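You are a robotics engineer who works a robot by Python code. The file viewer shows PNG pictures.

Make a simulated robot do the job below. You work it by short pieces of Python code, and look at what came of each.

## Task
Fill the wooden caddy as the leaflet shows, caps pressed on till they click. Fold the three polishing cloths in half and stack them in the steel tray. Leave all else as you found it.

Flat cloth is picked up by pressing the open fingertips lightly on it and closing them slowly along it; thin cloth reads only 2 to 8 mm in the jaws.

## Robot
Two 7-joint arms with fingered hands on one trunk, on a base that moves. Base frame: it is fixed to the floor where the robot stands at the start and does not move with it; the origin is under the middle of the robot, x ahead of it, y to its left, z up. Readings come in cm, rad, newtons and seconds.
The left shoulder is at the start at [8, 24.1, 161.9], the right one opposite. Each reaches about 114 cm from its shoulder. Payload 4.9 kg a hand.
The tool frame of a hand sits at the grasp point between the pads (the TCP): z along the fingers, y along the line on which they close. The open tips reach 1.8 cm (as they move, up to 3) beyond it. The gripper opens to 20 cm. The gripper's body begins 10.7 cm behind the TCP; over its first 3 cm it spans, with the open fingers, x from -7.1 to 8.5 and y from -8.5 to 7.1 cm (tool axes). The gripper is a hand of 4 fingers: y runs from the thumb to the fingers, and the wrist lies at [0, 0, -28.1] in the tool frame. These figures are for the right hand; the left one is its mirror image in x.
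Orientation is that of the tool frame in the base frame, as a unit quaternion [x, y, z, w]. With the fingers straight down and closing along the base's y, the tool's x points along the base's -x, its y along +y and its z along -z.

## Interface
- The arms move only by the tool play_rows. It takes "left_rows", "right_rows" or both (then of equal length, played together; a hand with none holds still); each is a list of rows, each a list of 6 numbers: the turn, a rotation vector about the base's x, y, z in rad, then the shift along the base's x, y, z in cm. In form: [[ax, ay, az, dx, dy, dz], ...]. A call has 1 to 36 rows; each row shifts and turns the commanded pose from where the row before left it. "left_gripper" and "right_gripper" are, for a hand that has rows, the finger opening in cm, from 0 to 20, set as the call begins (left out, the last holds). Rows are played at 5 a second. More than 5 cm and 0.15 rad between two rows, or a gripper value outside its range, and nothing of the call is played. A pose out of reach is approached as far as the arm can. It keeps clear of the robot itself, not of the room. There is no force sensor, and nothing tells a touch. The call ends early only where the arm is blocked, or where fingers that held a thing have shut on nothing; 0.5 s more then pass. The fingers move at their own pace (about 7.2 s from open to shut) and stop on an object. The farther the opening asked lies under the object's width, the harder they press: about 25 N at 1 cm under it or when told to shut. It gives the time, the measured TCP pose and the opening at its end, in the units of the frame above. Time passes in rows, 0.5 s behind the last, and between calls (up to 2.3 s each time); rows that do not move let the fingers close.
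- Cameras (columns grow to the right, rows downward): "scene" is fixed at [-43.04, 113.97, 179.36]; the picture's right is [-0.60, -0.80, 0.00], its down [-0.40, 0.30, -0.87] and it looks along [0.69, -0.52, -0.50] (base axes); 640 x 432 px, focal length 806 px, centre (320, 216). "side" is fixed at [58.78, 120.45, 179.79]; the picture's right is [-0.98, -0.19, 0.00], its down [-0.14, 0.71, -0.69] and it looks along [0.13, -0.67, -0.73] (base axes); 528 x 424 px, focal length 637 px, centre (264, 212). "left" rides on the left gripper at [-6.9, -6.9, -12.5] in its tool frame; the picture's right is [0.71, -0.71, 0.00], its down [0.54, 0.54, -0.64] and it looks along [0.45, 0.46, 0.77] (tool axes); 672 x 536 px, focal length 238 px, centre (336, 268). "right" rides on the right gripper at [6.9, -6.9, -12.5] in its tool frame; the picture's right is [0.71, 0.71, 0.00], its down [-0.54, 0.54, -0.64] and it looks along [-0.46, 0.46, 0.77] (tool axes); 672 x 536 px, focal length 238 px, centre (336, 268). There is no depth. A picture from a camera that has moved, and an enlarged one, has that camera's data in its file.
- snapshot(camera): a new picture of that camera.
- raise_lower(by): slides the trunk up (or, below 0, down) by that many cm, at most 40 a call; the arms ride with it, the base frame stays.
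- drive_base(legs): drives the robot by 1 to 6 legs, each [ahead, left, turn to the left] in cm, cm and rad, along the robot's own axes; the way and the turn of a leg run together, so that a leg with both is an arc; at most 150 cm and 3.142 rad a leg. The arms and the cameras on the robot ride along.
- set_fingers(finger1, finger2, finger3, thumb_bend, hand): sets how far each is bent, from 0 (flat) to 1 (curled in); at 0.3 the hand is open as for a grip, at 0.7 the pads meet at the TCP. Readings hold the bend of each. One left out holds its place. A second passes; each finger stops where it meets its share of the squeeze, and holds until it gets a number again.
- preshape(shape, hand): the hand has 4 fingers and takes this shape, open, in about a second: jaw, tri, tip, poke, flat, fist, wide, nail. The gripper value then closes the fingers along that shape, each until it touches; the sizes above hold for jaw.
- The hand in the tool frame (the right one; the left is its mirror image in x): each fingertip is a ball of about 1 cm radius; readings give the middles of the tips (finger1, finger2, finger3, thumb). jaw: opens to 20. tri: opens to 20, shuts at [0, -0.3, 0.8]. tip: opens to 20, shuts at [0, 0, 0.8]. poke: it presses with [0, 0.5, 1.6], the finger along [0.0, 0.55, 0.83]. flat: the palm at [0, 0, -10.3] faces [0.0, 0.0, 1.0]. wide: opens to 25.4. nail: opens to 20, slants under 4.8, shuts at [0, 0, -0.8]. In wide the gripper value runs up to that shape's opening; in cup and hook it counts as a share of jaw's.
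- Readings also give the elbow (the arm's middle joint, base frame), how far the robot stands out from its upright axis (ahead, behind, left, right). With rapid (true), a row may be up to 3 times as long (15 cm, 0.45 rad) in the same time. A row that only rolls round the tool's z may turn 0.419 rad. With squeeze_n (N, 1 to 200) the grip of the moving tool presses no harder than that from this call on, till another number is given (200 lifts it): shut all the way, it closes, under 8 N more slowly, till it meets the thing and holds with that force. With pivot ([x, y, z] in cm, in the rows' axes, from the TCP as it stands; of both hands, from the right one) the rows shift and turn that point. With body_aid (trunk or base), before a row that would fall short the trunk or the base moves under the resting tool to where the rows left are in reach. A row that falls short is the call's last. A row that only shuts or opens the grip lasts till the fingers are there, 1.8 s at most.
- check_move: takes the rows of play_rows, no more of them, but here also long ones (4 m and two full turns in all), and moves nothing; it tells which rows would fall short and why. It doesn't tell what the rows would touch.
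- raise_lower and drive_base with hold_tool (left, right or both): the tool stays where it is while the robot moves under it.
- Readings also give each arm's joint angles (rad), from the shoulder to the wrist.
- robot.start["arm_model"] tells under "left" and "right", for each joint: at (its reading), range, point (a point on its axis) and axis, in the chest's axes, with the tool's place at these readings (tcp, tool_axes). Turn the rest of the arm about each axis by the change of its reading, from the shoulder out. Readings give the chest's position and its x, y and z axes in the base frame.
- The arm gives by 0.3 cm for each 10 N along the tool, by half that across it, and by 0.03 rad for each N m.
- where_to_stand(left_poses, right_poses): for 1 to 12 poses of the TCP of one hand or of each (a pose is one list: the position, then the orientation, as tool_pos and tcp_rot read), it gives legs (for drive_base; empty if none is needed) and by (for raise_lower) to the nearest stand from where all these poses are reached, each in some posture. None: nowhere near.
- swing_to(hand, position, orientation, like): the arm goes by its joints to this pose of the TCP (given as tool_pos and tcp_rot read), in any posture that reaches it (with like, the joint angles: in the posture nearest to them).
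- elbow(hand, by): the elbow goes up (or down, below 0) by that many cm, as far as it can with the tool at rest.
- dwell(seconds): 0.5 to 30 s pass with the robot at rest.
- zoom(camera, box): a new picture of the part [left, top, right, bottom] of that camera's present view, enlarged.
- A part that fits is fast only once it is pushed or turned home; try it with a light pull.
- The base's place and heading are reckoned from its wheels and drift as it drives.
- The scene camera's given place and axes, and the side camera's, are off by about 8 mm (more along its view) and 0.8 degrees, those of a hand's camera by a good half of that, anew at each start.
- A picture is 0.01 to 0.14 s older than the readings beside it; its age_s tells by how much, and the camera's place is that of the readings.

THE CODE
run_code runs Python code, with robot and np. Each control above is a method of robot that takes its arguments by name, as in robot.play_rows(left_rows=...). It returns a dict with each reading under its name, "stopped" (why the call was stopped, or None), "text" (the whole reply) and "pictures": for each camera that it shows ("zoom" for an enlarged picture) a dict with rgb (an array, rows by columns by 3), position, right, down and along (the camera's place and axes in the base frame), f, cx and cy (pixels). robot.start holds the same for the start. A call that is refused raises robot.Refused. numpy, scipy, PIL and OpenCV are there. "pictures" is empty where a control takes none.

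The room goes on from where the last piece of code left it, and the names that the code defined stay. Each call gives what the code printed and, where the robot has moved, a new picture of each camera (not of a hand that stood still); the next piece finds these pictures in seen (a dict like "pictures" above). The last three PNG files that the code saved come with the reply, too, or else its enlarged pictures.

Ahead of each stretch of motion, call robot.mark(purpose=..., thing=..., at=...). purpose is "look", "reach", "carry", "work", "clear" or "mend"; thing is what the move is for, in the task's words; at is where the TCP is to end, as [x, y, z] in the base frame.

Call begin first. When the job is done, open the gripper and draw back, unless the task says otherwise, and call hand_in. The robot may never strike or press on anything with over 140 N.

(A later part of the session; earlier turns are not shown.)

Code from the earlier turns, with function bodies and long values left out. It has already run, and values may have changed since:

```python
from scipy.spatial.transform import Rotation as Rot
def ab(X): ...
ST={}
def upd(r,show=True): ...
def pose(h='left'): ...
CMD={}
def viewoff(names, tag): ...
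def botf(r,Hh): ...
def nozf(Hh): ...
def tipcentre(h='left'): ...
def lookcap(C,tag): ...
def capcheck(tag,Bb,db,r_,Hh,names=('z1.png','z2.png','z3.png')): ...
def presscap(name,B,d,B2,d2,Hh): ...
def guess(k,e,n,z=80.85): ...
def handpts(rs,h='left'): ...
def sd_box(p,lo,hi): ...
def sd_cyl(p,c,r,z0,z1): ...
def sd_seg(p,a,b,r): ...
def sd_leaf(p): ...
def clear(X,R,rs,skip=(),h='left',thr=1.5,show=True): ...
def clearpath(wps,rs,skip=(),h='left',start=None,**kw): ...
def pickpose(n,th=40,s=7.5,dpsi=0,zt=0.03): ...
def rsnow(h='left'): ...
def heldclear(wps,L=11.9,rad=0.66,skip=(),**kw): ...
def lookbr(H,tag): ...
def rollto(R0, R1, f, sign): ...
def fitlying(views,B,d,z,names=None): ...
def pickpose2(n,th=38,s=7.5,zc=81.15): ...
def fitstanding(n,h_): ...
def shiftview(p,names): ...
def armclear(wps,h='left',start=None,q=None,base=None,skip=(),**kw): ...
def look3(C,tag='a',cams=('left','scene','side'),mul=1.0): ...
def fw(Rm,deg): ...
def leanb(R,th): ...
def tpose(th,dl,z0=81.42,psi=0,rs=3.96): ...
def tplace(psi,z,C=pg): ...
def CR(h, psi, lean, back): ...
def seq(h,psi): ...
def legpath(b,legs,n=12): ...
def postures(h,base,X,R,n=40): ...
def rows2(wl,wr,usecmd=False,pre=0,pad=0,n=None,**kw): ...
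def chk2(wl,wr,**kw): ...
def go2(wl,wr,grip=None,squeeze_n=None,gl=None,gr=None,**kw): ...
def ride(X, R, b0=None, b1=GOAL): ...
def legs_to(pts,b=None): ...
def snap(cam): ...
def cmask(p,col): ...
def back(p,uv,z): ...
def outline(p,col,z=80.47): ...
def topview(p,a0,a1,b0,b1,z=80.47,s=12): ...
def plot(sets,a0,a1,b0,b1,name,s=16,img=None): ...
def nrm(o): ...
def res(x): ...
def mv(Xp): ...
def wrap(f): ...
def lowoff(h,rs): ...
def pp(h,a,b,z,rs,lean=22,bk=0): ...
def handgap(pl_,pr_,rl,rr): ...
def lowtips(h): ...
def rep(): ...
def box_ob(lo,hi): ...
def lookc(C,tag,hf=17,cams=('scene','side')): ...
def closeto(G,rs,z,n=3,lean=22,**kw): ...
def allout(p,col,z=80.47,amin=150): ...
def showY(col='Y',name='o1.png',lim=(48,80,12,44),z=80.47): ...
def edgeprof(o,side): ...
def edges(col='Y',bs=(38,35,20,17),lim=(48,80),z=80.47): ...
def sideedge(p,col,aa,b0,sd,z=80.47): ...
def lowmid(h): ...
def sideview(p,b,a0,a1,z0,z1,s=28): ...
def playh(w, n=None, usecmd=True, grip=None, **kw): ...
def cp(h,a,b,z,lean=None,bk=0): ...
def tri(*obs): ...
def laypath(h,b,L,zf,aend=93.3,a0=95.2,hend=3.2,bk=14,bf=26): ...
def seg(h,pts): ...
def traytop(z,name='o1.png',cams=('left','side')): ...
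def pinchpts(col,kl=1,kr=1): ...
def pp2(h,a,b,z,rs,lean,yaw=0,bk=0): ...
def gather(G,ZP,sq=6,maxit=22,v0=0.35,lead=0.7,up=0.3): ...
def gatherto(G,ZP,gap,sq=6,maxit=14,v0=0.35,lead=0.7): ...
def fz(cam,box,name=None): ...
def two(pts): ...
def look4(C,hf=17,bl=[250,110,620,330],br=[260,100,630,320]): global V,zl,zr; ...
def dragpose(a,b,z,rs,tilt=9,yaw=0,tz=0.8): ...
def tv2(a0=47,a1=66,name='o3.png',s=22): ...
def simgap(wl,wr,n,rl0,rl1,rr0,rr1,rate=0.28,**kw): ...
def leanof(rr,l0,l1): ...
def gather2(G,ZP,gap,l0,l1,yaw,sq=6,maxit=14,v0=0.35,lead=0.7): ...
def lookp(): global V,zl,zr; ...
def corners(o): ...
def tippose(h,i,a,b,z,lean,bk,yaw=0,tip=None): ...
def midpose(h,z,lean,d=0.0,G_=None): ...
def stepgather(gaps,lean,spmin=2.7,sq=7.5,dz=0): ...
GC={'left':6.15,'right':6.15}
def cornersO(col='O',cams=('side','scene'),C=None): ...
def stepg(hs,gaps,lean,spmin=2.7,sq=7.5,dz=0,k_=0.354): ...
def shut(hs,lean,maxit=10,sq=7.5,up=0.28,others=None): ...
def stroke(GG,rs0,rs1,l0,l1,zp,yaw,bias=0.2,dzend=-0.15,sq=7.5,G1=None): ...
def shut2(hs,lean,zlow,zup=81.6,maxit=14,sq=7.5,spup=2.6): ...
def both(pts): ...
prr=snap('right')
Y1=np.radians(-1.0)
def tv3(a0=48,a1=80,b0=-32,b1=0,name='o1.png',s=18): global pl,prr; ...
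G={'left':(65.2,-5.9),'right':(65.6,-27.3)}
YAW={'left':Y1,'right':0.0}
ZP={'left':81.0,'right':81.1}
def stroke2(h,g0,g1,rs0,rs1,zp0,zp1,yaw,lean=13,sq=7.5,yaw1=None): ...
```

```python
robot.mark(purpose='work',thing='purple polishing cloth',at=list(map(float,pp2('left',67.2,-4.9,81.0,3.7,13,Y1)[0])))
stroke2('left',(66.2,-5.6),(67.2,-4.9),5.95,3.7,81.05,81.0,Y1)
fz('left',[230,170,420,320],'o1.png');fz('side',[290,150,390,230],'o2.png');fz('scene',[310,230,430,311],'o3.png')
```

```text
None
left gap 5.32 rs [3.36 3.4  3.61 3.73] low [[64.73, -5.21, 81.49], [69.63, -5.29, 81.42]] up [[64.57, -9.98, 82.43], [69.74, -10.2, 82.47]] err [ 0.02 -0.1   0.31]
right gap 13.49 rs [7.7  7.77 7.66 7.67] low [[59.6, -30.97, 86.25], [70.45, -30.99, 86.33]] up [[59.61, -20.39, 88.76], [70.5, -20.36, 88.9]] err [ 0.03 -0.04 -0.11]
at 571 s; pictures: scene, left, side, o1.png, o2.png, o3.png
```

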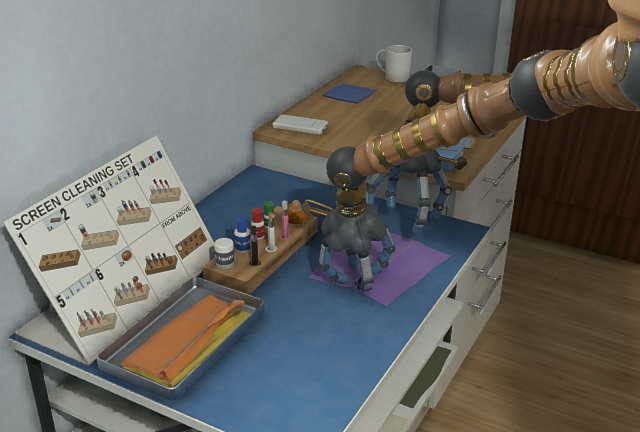

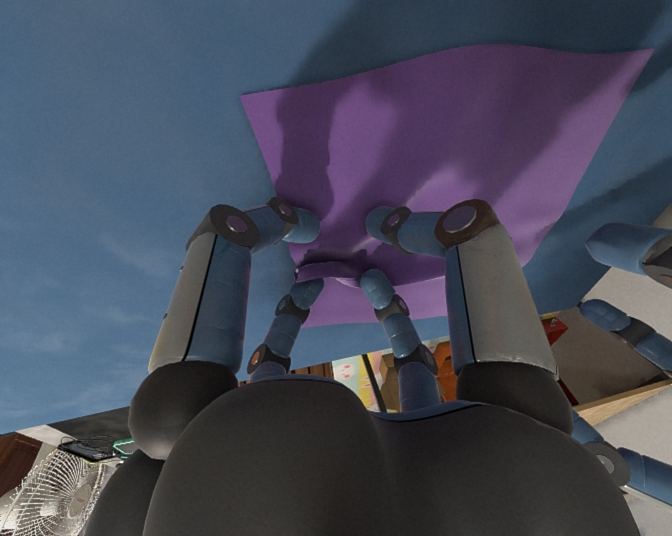

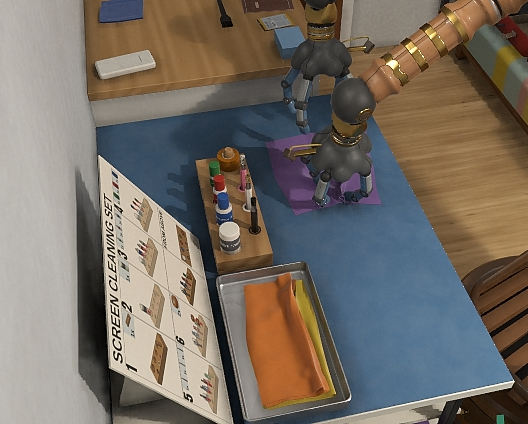

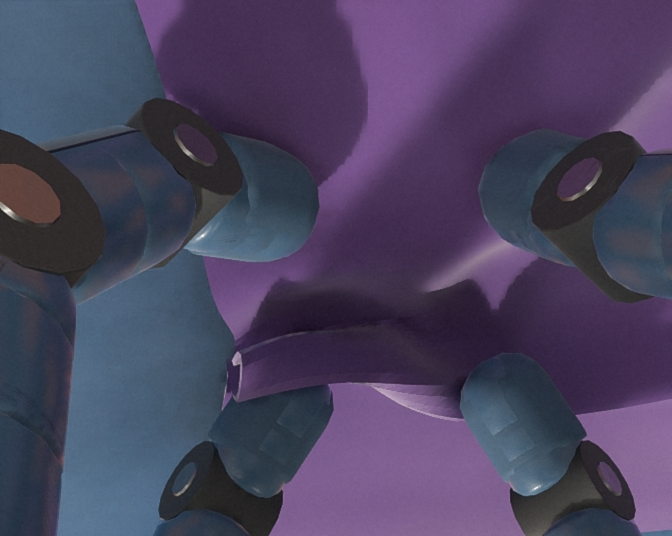

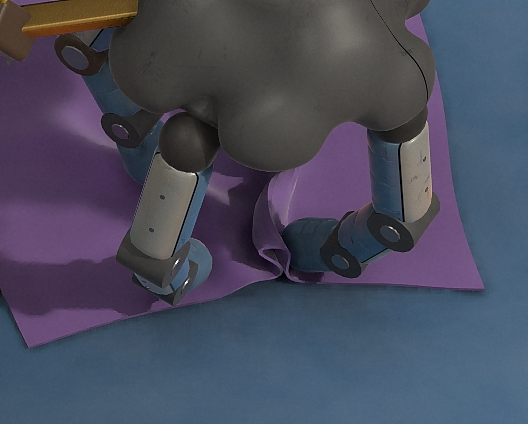

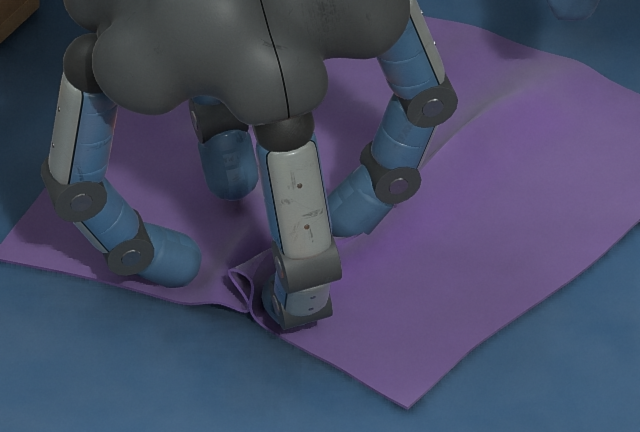

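```python
stroke2('left',(67.2,-4.9),(66.6,-4.8),3.7,2.5,81.0,81.0,Y1)
fz('side',[290,150,390,230],'o2.png');fz('scene',[310,230,430,311],'o3.png');tv3()
```

```text
None
left gap 3.72 rs [1.86 1.84 1.88 2.17] low [[65.36, -5.08, 81.77], [68.02, -5.13, 81.72]] up [[65.29, -7.65, 82.16], [68.16, -7.94, 82.14]] err [0.08 0.04 0.12]
right gap 13.49 rs [7.7  7.77 7.66 7.67] low [[59.62, -30.97, 86.24], [70.47, -30.99, 86.32]] up [[59.63, -20.39, 88.75], [70.52, -20.36, 88.89]] err [ 0.05 -0.03 -0.12]
at 572 s; pictures: scene, left, side, o2.png, o3.png, o1.png
```

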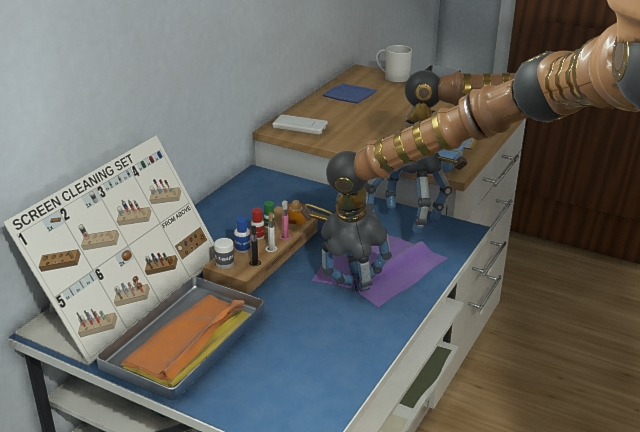

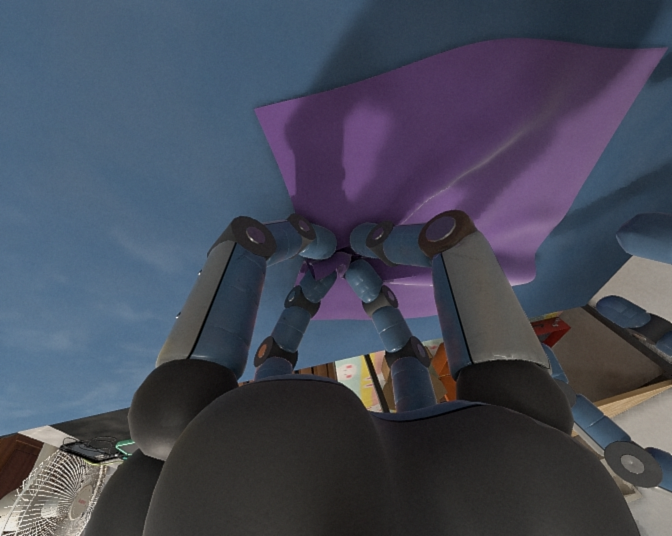

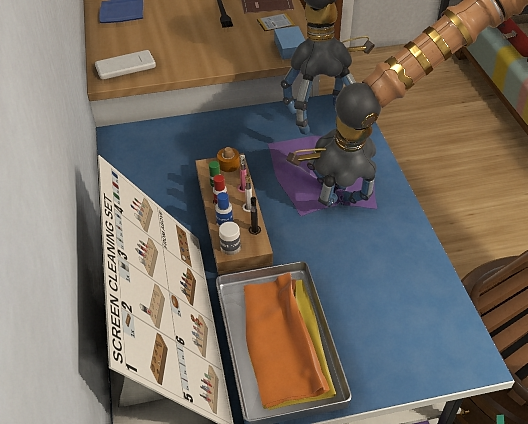

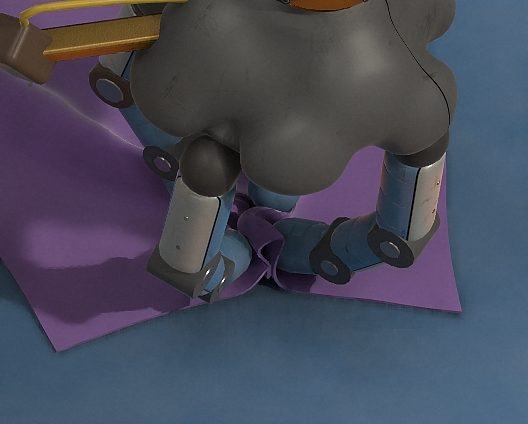

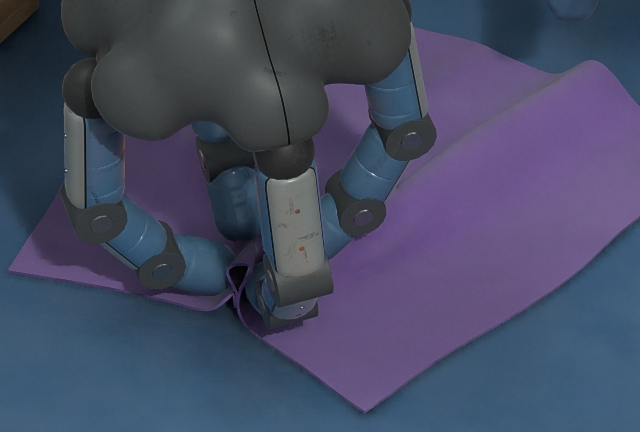

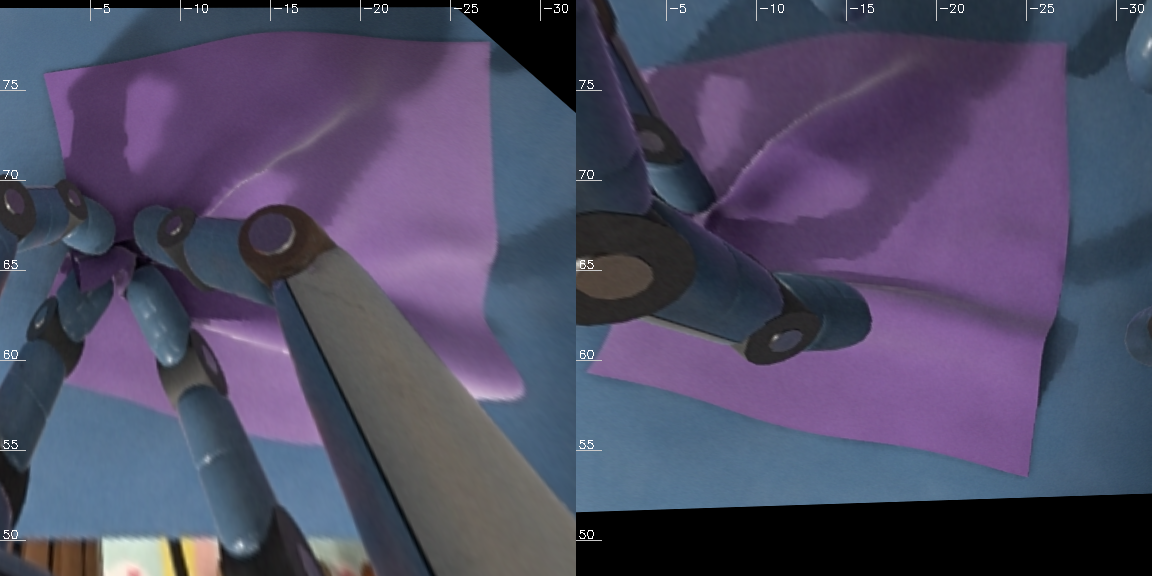

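```python
ps=fz('side',[290,150,390,230]);pc=fz('scene',[310,230,430,311])
far=tri((ps,56,351),(pc,9,270));near=tri((ps,461,312),(pc,364,412));base=tri((ps,270,277),(pc,237,304));top=tri((ps,268,240),(pc,238,266))
print(np.linalg.norm(far-base),np.linalg.norm(near-base))
```

```text
[75.86 -2.59 80.4 ] res [0.01, 0.01]
[59.29 -0.86 80.51] res [0.02, 0.02]
[66.43 -4.13 81.01] res [0.04, 0.04]
[66.54 -4.49 82.69] res [0.07, 0.07]
9.580644242473678 7.864532880320733
at 572 s; pictures: 1618_zoom.png, 1619_zoom.png
```

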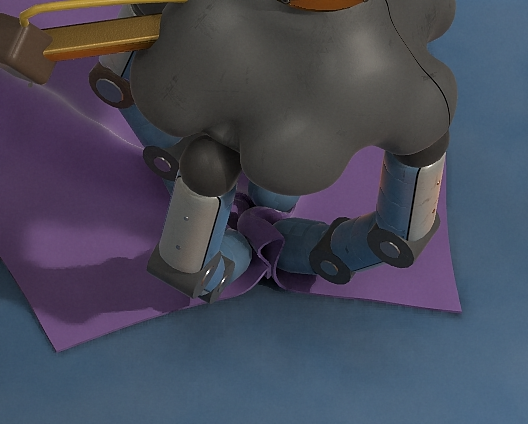

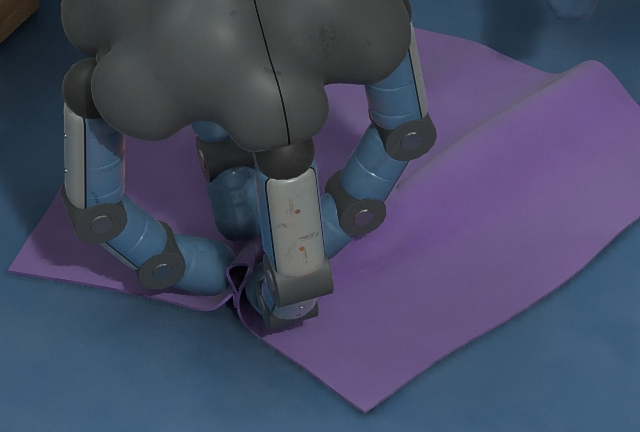

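```python
def nearpose(h,an,b,zn,rs,bk,yaw,lean=13):
    d=0.7071*rs;return pp2(h,an+d*np.cos(np.radians(bk)),b,zn+d*np.sin(np.radians(bk)),rs,lean,yaw,bk)
def playposes(h,P,grip,sq=7.5):
    X,R=CMD[h];rows=[]
    for X2,R2 in P:
        rows.append(list(map(float,np.concatenate([Rot.from_matrix(R2@R.T).as_rotvec(),X2-X]))));X,R=X2,R2
    CMD[h]=(X,R);GC[h]=grip
    r=upd(robot.play_rows(**{h+'_rows':rows,h+'_gripper':grip},squeeze_n=sq));print(r['stopped']);rep()
P=[nearpose('left',65.2,-5.1,z,rs,bk,Y1) for z,rs,bk in[(81.2,2.3,6),(81.25,2.5,11),(81.25,2.8,12),(81.25,3.08,12),(81.25,3.36,11),(81.25,3.64,10),(81.25,3.9,9),(81.25,4.0,9)]]
print(ab(CMD['left'][0]),[ab(p[0]).round(2).tolist() for p in P])
robot.mark(purpose='mend',thing='purple polishing cloth',at=list(map(float,P[-1][0])))
playposes('left',P,6.0)
ps=fz('side',[290,150,390,230],'o2.png');pc=fz('scene',[310,230,430,311],'o3.png')
```

```text
[66.57 -6.34 82.18] [[66.67, -6.5, 82.51], [66.68, -6.64, 82.74], [66.85, -6.84, 82.86], [67.03, -7.04, 82.94], [67.24, -7.23, 82.99], [67.46, -7.42, 83.03], [67.66, -7.6, 83.06], [67.73, -7.67, 83.09]]
None
left gap 6.0 rs [3.84 4.06 3.95 3.86] low [[65.26, -4.86, 81.36], [70.68, -5.17, 82.46]] up [[64.94, -10.43, 82.69], [70.47, -10.43, 83.51]] err [0.01 0.08 0.21]
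right gap 13.49 rs [7.7  7.77 7.66 7.67] low [[59.59, -30.96, 86.24], [70.45, -30.98, 86.32]] up [[59.6, -20.37, 88.75], [70.49, -20.34, 88.89]] err [ 0.03 -0.02 -0.12]
at 575 s; pictures: scene, left, side, o2.png, o3.png
```

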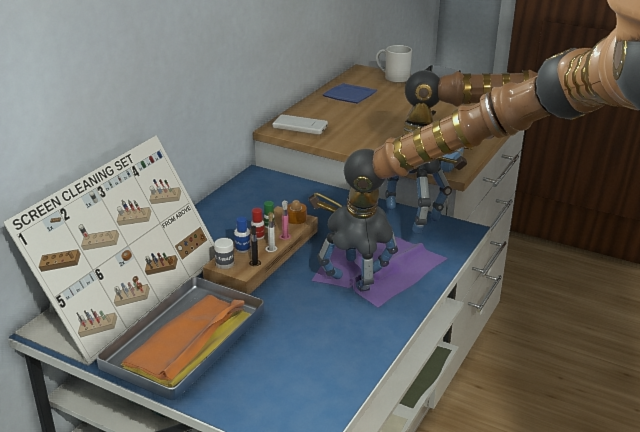

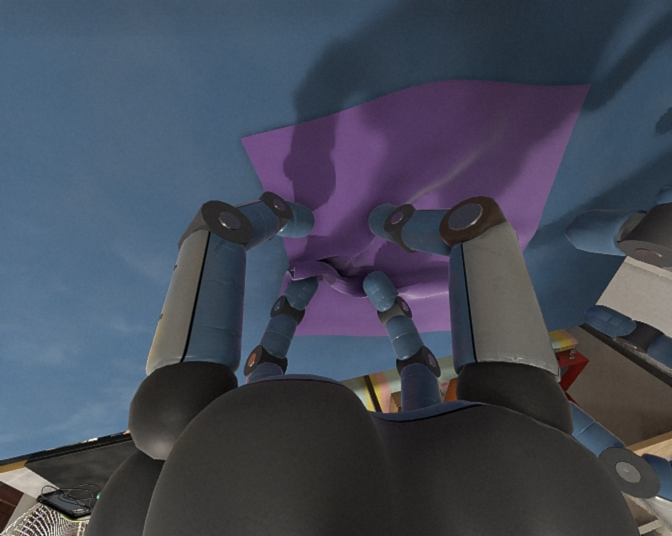

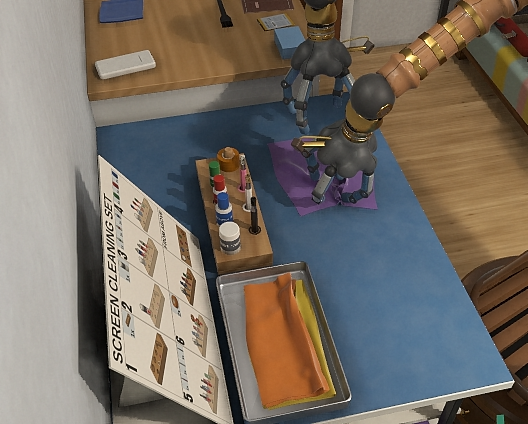

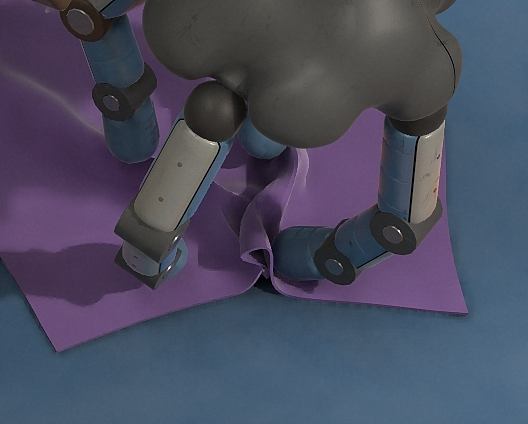

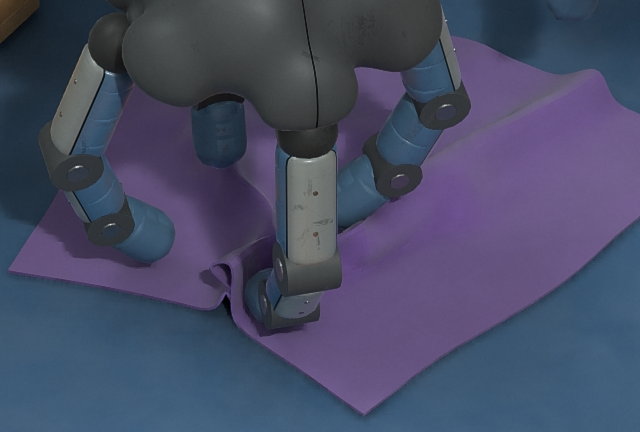

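```python
P=[nearpose('left',65.2,-5.05,z,rs,bk,Y1) for z,rs,bk in[(81.25,3.6,7),(81.15,3.5,3),(81.0,3.5,-0.5)]]
playposes('left',P,5.0)
stroke2('left',(67.67,-5.05),(66.9,-4.8),3.5,2.5,80.95,80.95,Y1)
ps=fz('side',[290,150,390,230],'o2.png');pc=fz('scene',[310,230,430,311],'o3.png');tv3()
```

```text
None
left gap 4.94 rs [2.98 3.   3.42 3.49] low [[65.6, -5.3, 81.52], [69.81, -5.53, 81.36]] up [[65.14, -9.8, 82.35], [70.04, -9.96, 82.32]] err [-0.02 -0.05  0.26]
right gap 13.49 rs [7.7  7.77 7.66 7.67] low [[59.55, -31.01, 86.27], [70.4, -31.03, 86.35]] up [[59.56, -20.43, 88.78], [70.45, -20.4, 88.92]] err [-0.02 -0.08 -0.09]
None
left gap 2.81 rs [1.53 1.72 1.81 1.88] low [[65.77, -5.19, 81.45], [68.05, -5.39, 81.59]] up [[65.61, -7.66, 81.96], [68.21, -7.8, 81.92]] err [0.06 0.02 0.1 ]
right gap 13.49 rs [7.7  7.77 7.66 7.67] low [[59.61, -30.96, 86.25], [70.47, -30.99, 86.33]] up [[59.62, -20.38, 88.76], [70.51, -20.35, 88.9]] err [ 0.05 -0.03 -0.11]
at 578 s; pictures: scene, left, side, o2.png, o3.png, o1.png
```

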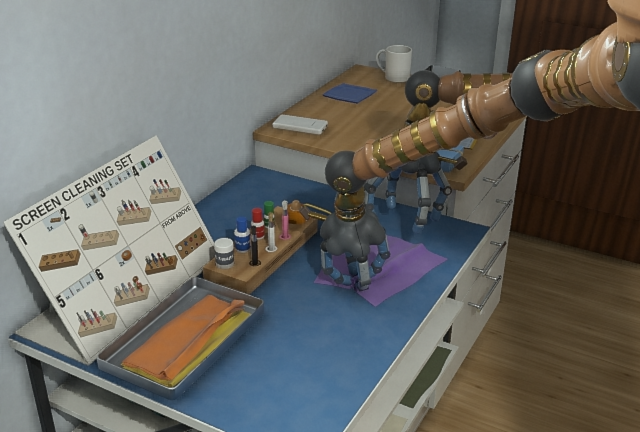

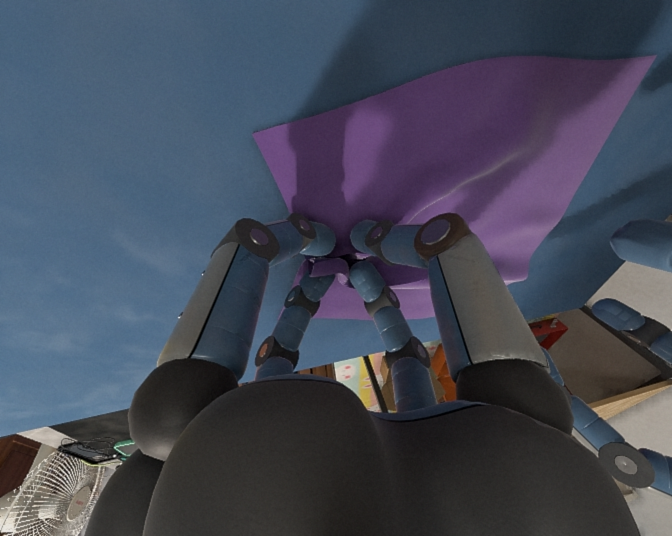

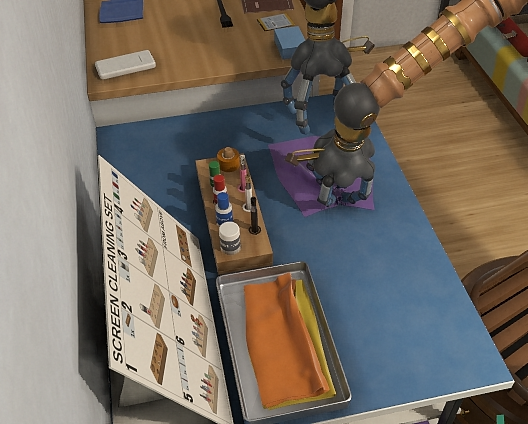

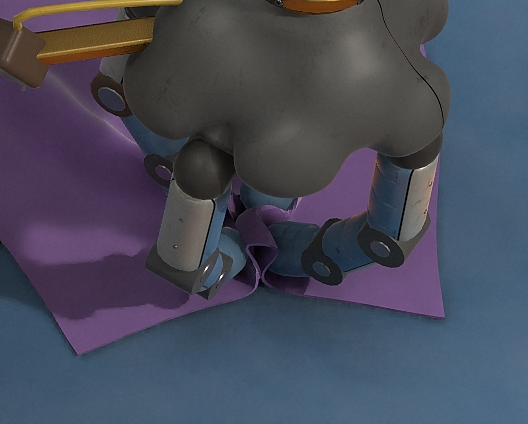

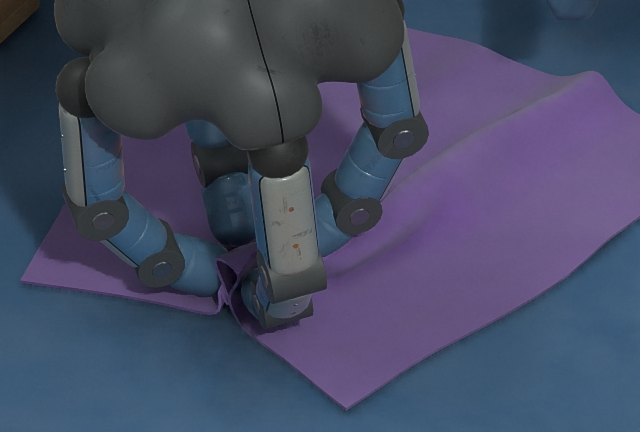

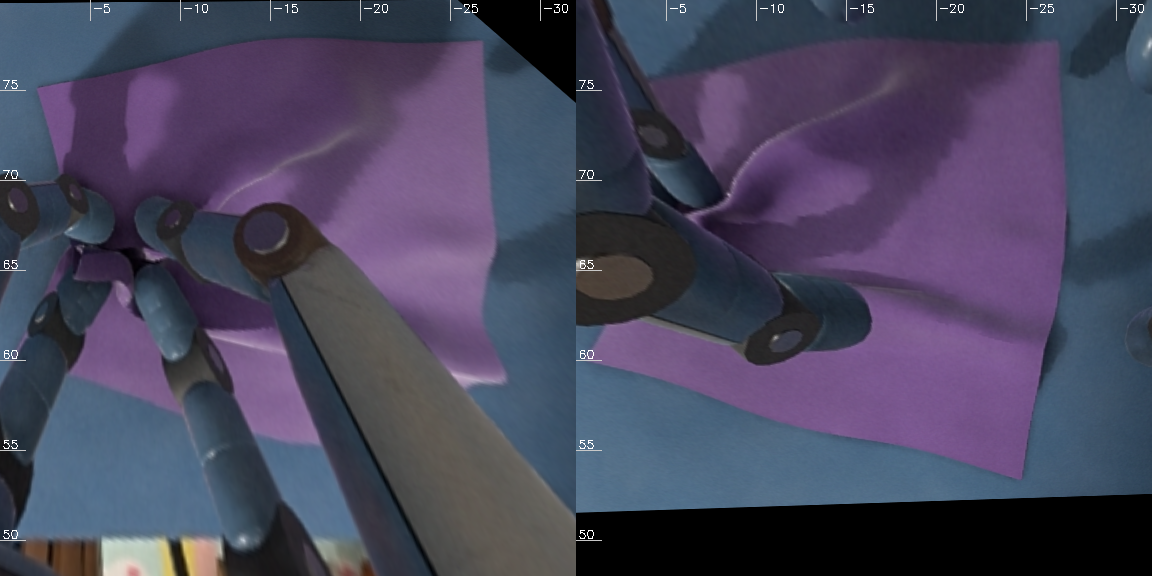

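```python
far=tri((ps,78,355),(pc,22,280));near=tri((ps,445,318),(pc,346,409));base=tri((ps,260,282),(pc,226,310))
print(np.linalg.norm(far-base),np.linalg.norm(near-base))
fz('left',[250,190,400,310],'o1.png');pr1=fz('right',[200,0,470,330],'o2.png');pl1=fz('left',[440,30,672,330],'o3.png')
```

```text
[75.05 -2.19 80.42] res [0.03, 0.03]
[60.01 -0.75 80.46] res [0.0, 0.0]
[66.84 -4.12 80.68] res [0.05, 0.05]
8.438864609856784 7.625149291236775
at 578 s; pictures: o1.png, o2.png, o3.png
```

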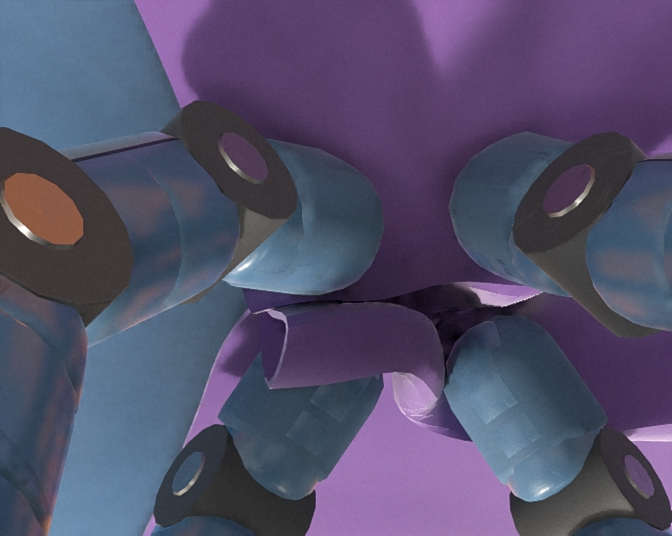

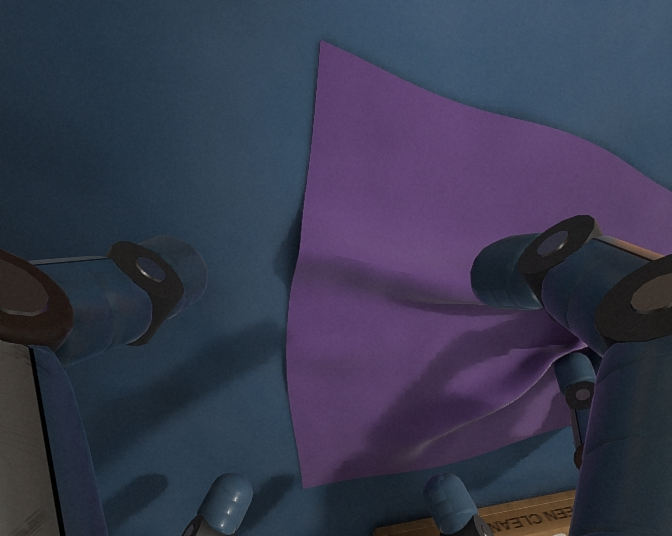

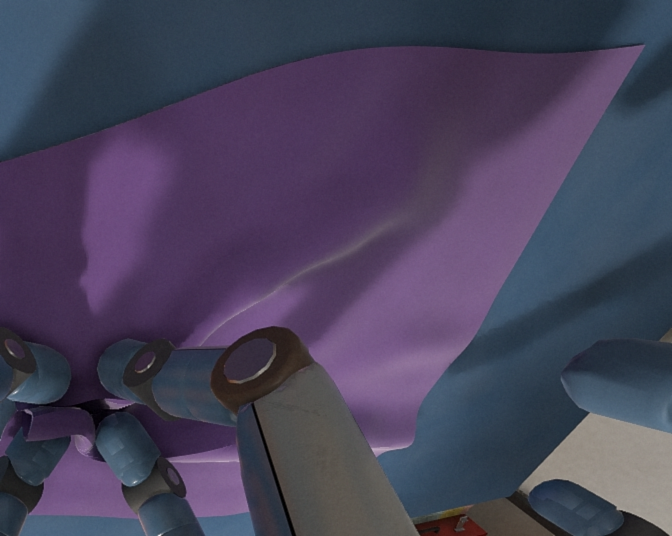

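```python
Y2=np.radians(-5.7)
wr=[pp2('right',65.7,-25.6,84.2,7.15,13,Y2),pp2('right',65.9,-24.65,82.6,7.15,13,Y2)]
print(handgap(pose('left'),wr[-1],1.8,7.3),handgap(pose('left'),pp2('right',65.9,-24.65,81.1,7.15,13,Y2),1.8,7.3))
robot.mark(purpose='reach',thing='purple polishing cloth',at=list(map(float,pp2('right',65.9,-24.65,81.1,7.15,13,Y2)[0])))
r=playh({'right':wr},n=6,blend=1,grip=12.3,squeeze_n=7.5);print(r['stopped']);rep()
tv3();fz('right',[180,0,480,340],'o2.png')
print(sideedge(prr,'P',(55,57,59,64,66,68,72,74),-26.3,-1).round(2));e=edges('P',bs=(-22,-23,-24,-25))
```

```text
1.7173811285568257 1.988182697108706
None
left gap 3.08 rs [2.35 2.5  2.46 2.49] low [[65.2, -4.9, 81.44], [68.71, -5.06, 81.43]] up [[65.27, -8.32, 82.23], [68.7, -8.38, 82.18]] err [ 0.12 -0.09  0.45]
right gap 12.27 rs [7.15 7.06 7.1  7.11] low [[60.88, -24.13, 82.43], [70.92, -25.12, 82.39]] up [[61.87, -14.38, 84.79], [71.79, -15.37, 84.68]] err [ 0.01 -0.03 -0.2 ]
[-25.05 -25.39 -25.84 -26.94 -27.23 -27.32 -27.14 -24.79]
far  [77.67 77.64 77.65 77.71]  near [54.15 54.15 54.15 54.61]  len [23.52 23.49 23.5  23.1 ]  mid [65.91 65.9  65.9  66.16]
at 580 s; pictures: scene, right, side, o1.png, o2.png
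```

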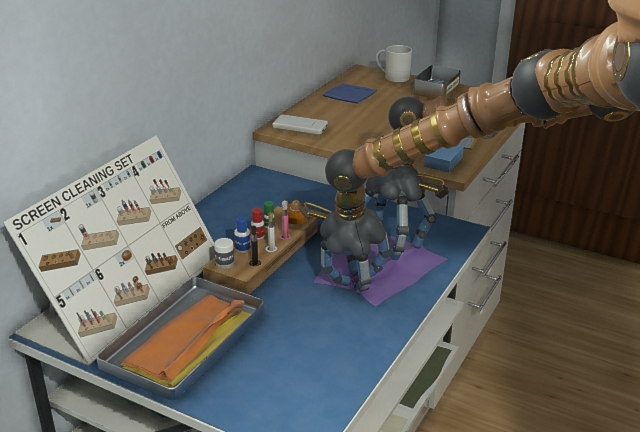

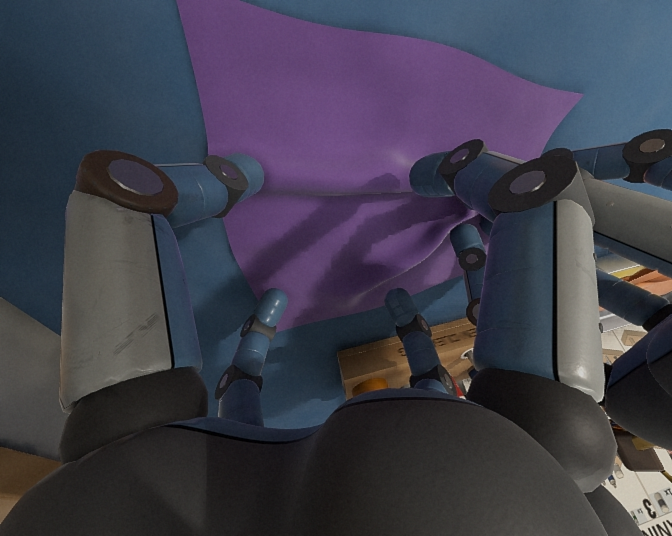

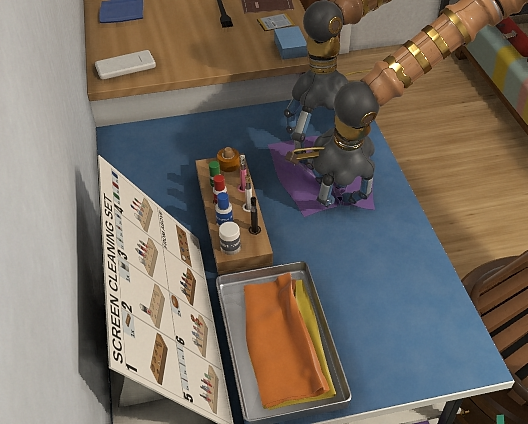

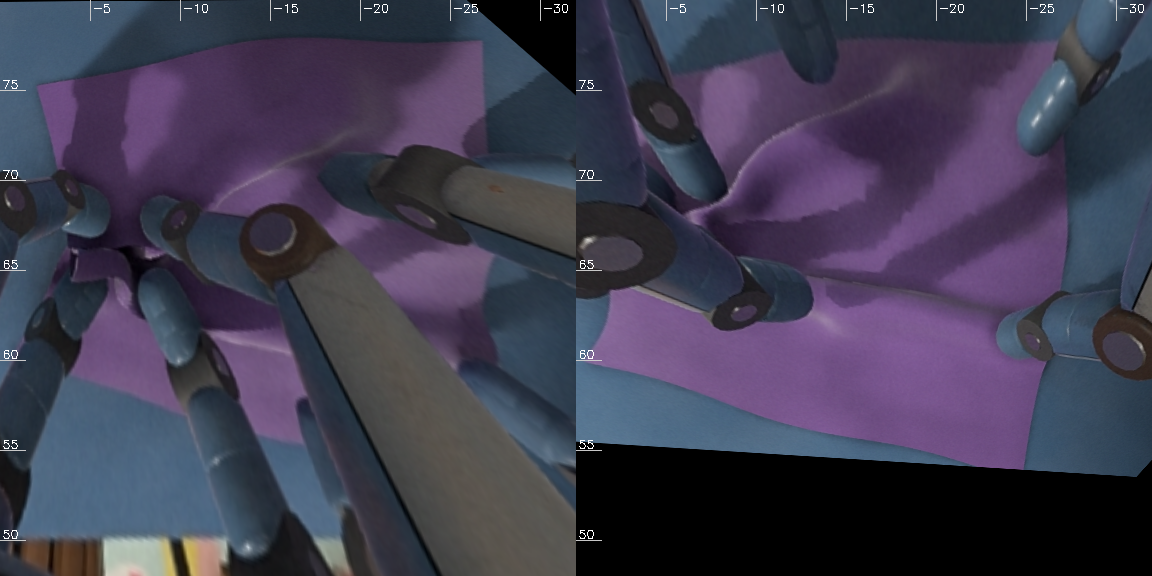

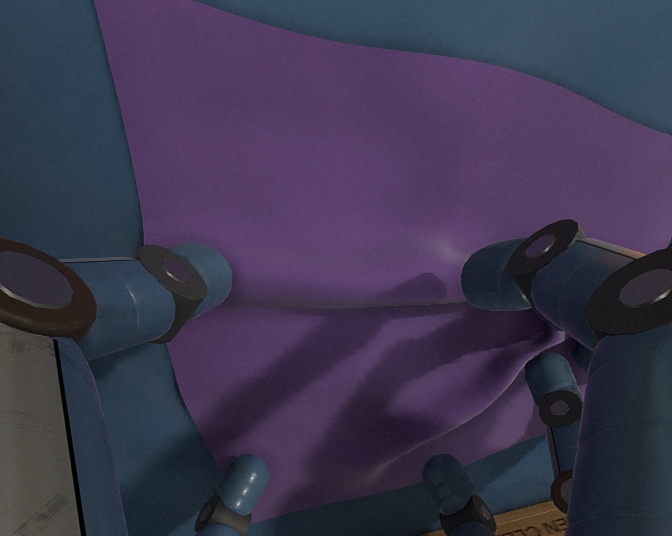

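```python
r=playh({'right':[pp2('right',65.85,-24.7,81.15,7.15,13,Y2)]},n=3);print(r['stopped']);rep()
robot.mark(purpose='work',thing='purple polishing cloth',at=list(map(float,pp2('right',67.0,-25.0,81.1,4.9,13,Y2)[0])))
stroke2('right',(65.85,-24.7),(67.1,-25.05),7.15,4.9,81.12,81.08,Y2)
tv3();fz('right',[180,60,480,340],'o2.png');fz('left',[440,100,640,330],'o3.png');e=edges('P',bs=(-22,-23,-24,-25))
```

```text
None
left gap 3.04 rs [2.54 2.5  2.46 2.49] low [[65.18, -4.88, 81.47], [68.76, -4.83, 81.46]] up [[65.25, -8.3, 82.26], [68.68, -8.36, 82.21]] err [ 0.09 -0.07  0.48]
right gap 12.2 rs [7.15 7.06 7.12 7.11] low [[60.86, -24.16, 81.43], [70.97, -25.13, 81.41]] up [[61.86, -14.39, 83.69], [71.78, -15.4, 83.63]] err [0.04 0.   0.23]
STOPPED: stopped in row 8 (right hand): the held thing left the tool; the commanded pose is now the measured one
stopped in row 8 (right hand): the held thing left the tool; the commanded pose is now the measured one
left gap 3.0 rs [2.67 2.76 2.46 2.49] low [[65.16, -4.8, 81.34], [69.05, -4.94, 81.46]] up [[65.37, -8.37, 82.47], [68.8, -8.43, 82.42]] err [ 0.21 -0.15  0.69]
right gap 7.71 rs [4.92 4.86 4.74 4.96] low [[63.64, -24.41, 81.53], [70.43, -24.99, 81.48]] up [[64.37, -17.64, 83.07], [71.22, -18.34, 82.96]] err [0.05 0.33 0.41]
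far  [77.63 77.61 77.63 77.69]  near [56.13 55.99 55.84 55.71]  len [21.5  21.62 21.79 21.98]  mid [66.88 66.8  66.73 66.7 ]
at 583 s; pictures: scene, right, side, o1.png, o2.png, o3.png
```

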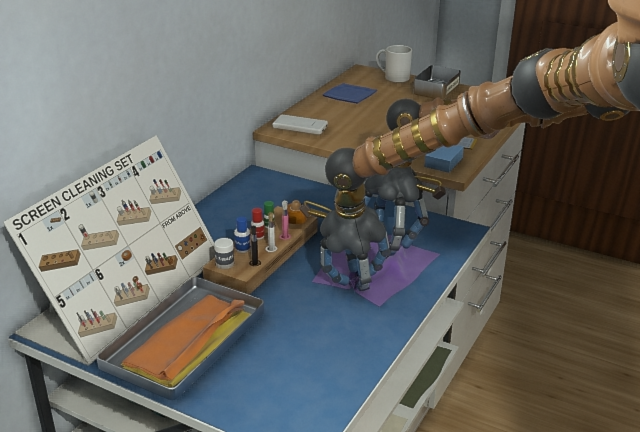

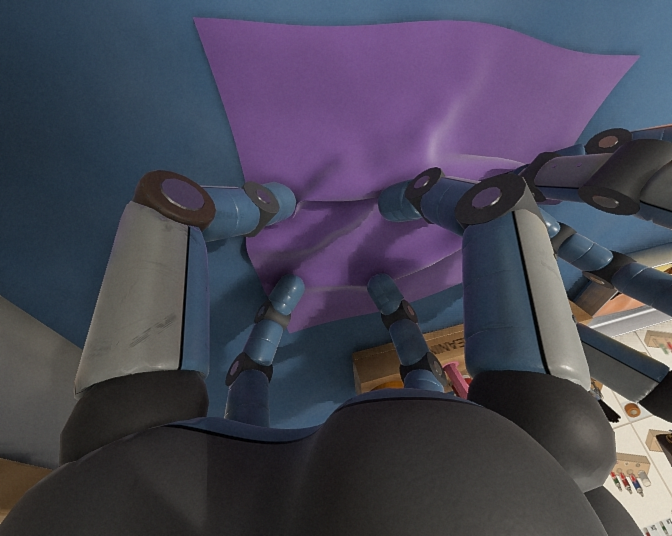

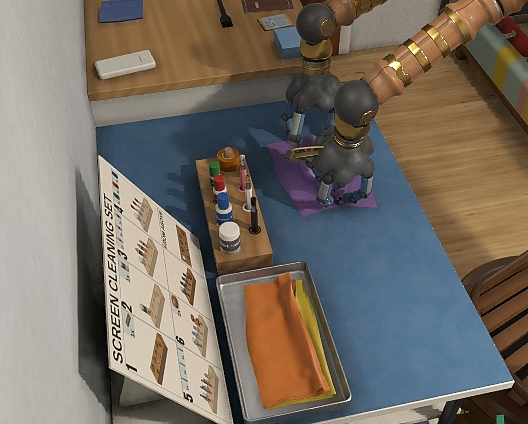

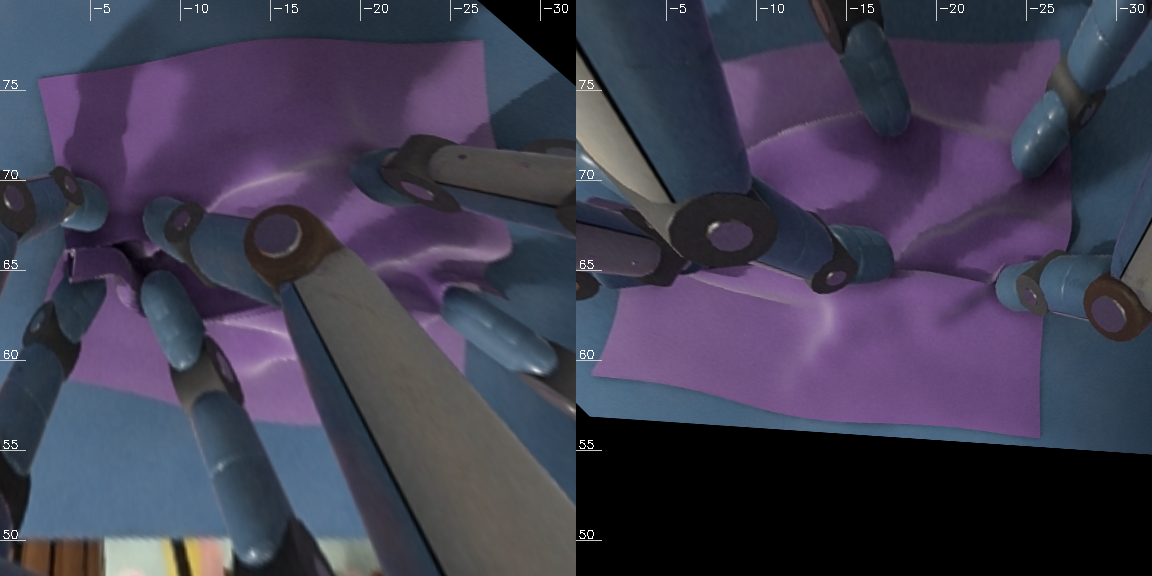

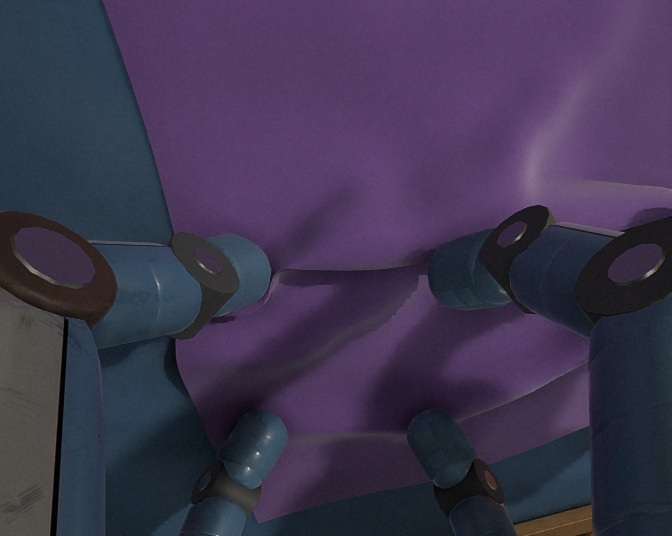

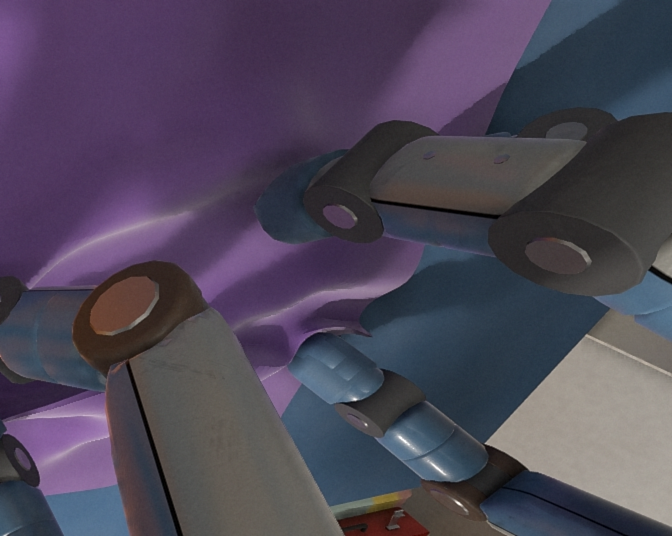

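```python
print(r['text'][:300]);print({k:v for k,v in ST.items() if 'stopped' in k})
fz('left',[500,200,600,280],'o1.png');fz('right',[230,160,400,296],'o2.png');fz('scene',[360,215,450,276],'o3.png')
```

```text
time: 580.6
left_tool_pos: [63.97, 20.82, 82.61]
left_tcp_rot: [-0.551, 0.827, -0.109, -0.02]
left_finger_gap: 3.04
left_shape: jaw
left_bend: [0.64, 0.64, 0.64, 0.64]
left_fingertips: [[-2.54, 0.05, 0.77], [0.08, 2.5, 0.78], [2.46, -0.08, 0.76], [0.02, -2.49, 0.82]]
left_joint angles: [-1.176, 1.18
{'stopped': 'stopped in row 8 (right hand): the held thing left the tool; the commanded pose is now the measured one', 'stopped in row 4 (right hand)': 'the held thing left the tool; the commanded pose is now the measured one', 'stopped in row 2 (right hand)': 'the held thing left the tool; the commanded pose is now the measured one', 'stopped in row 9 (right hand)': 'the held thing left the tool; the commanded pose is now the measured one', 'stopped in row 6 (right hand)': 'the held thing left the tool; the commanded pose is now the measured one', 'stopped in row 8 (right hand)': 'the held thing left the tool; the commanded pose is now the measured one'}
at 583 s; pictures: o1.png, o2.png, o3.png
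```

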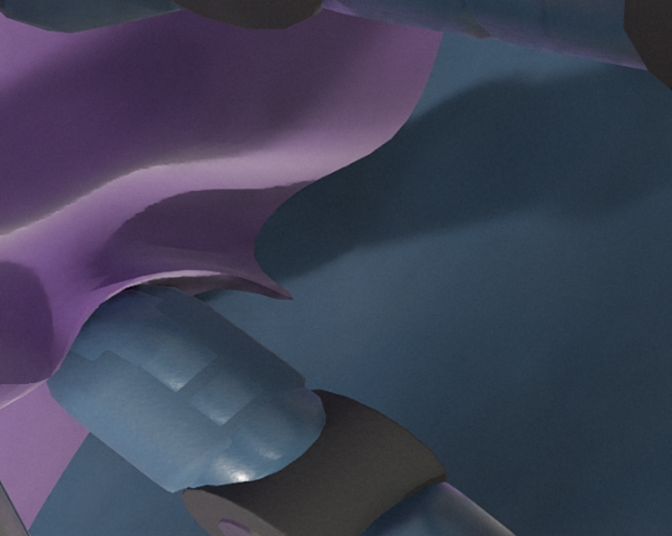

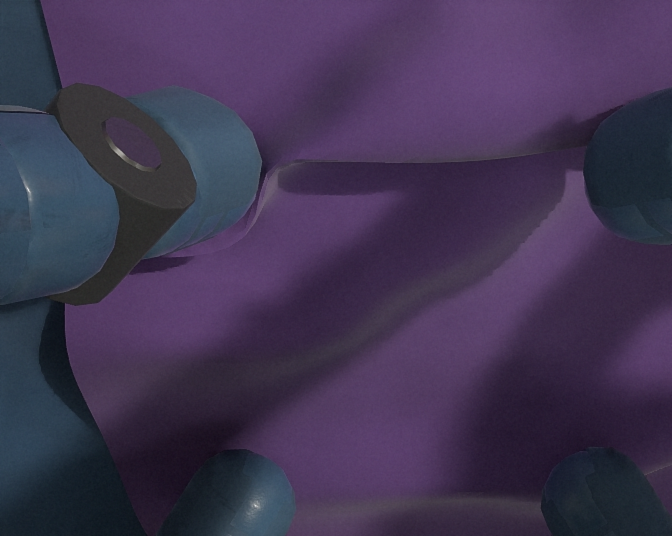

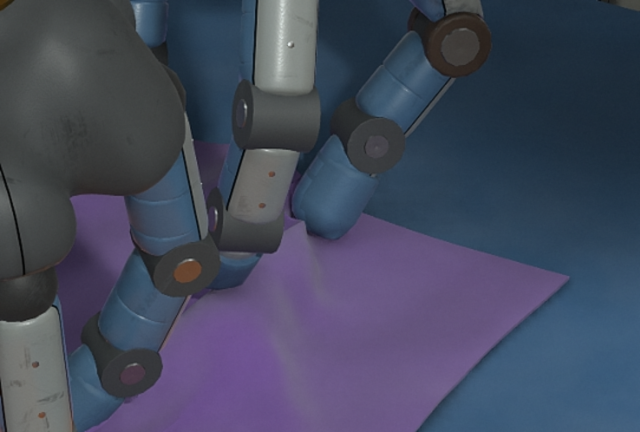

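```python
import re,ast
def resync():
    t=robot.check_move(left_rows=[[0]*6],right_rows=[[0]*6])['text']
    for h in('left','right'):
        m=re.search(h+r' fingertips at the last pose.*?: (\[\[.*?\]\])',t);T=np.array(ast.literal_eval(m.group(1)));f=np.array(ST[h+'_fingertips'])
        X,R=pose(h);Xc=(T-f@R.T).mean(0);print(h,'cmd-old',ab(Xc-CMD[h][0]).round(2),'pose-cmd',ab(X-Xc).round(2),'rot pose/old',Rot.from_matrix(R@CMD[h][1].T).as_rotvec().round(3));yield h,Xc
NEW=dict(resync())
```

```text
left cmd-old [ 0.16 -0.09  0.42] pose-cmd [ 0.05 -0.06  0.27] rot pose/old [ 0.01 -0.   -0.  ]
right cmd-old [0.04 0.22 0.2 ] pose-cmd [0.01 0.12 0.21] rot pose/old [-0.01  0.01 -0.  ]
at 583 s; pictures: scene, side
```

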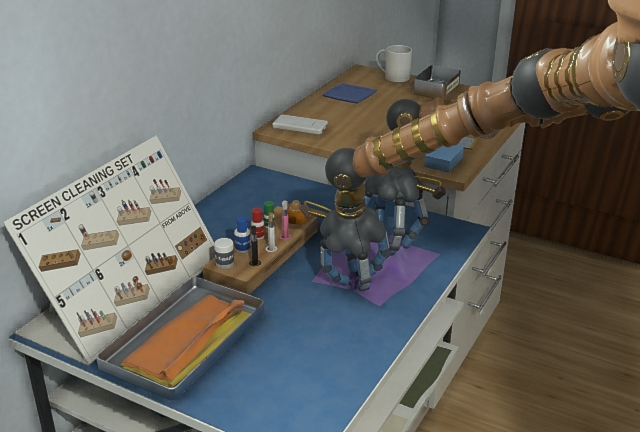

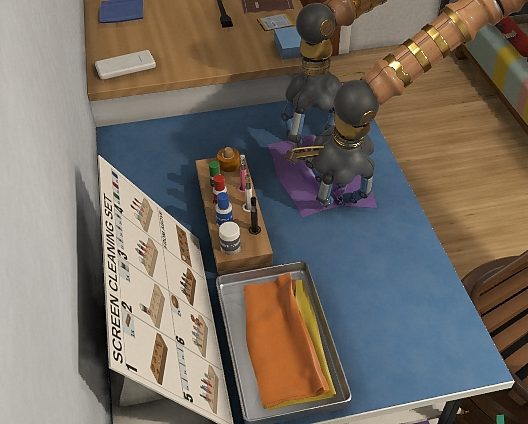

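```python
for h in NEW:
    dr=Rot.from_matrix(pose(h)[1]@CMD[h][1].T).as_rotvec()*0.6
    CMD[h]=(NEW[h],Rot.from_rotvec(dr).as_matrix()@CMD[h][1])
robot.mark(purpose='mend',thing='purple polishing cloth',at=list(map(float,pp2('right',66.0,-24.4,81.15,6.1,13,Y2)[0])))
stroke2('right',(67.05,-24.75),(66.0,-24.3),4.9,6.1,81.15,81.15,Y2)
fz('left',[480,170,610,290],'o1.png');fz('right',[200,130,440,320],'o2.png');tv3(name='o3.png');e=edges('P',bs=(-22,-23,-24,-25))
```

```text
None
left gap 3.08 rs [2.5  2.62 2.46 2.49] low [[65.11, -4.79, 81.53], [68.8, -4.93, 81.51]] up [[65.26, -8.31, 82.33], [68.69, -8.36, 82.27]] err [-0.06  0.01  0.13]
right gap 9.96 rs [5.91 6.01 5.66 5.81] low [[61.87, -23.8, 81.42], [69.96, -24.49, 81.44]] up [[62.58, -15.75, 83.21], [71.03, -16.55, 83.25]] err [-0.06 -0.1   0.23]
far  [77.83 77.88 77.95 78.06]  near [54.56 54.24 54.3  54.01]  len [23.26 23.63 23.65 24.05]  mid [66.2  66.06 66.12 66.04]
at 585 s; pictures: scene, right, side, o1.png, o2.png, o3.png
```

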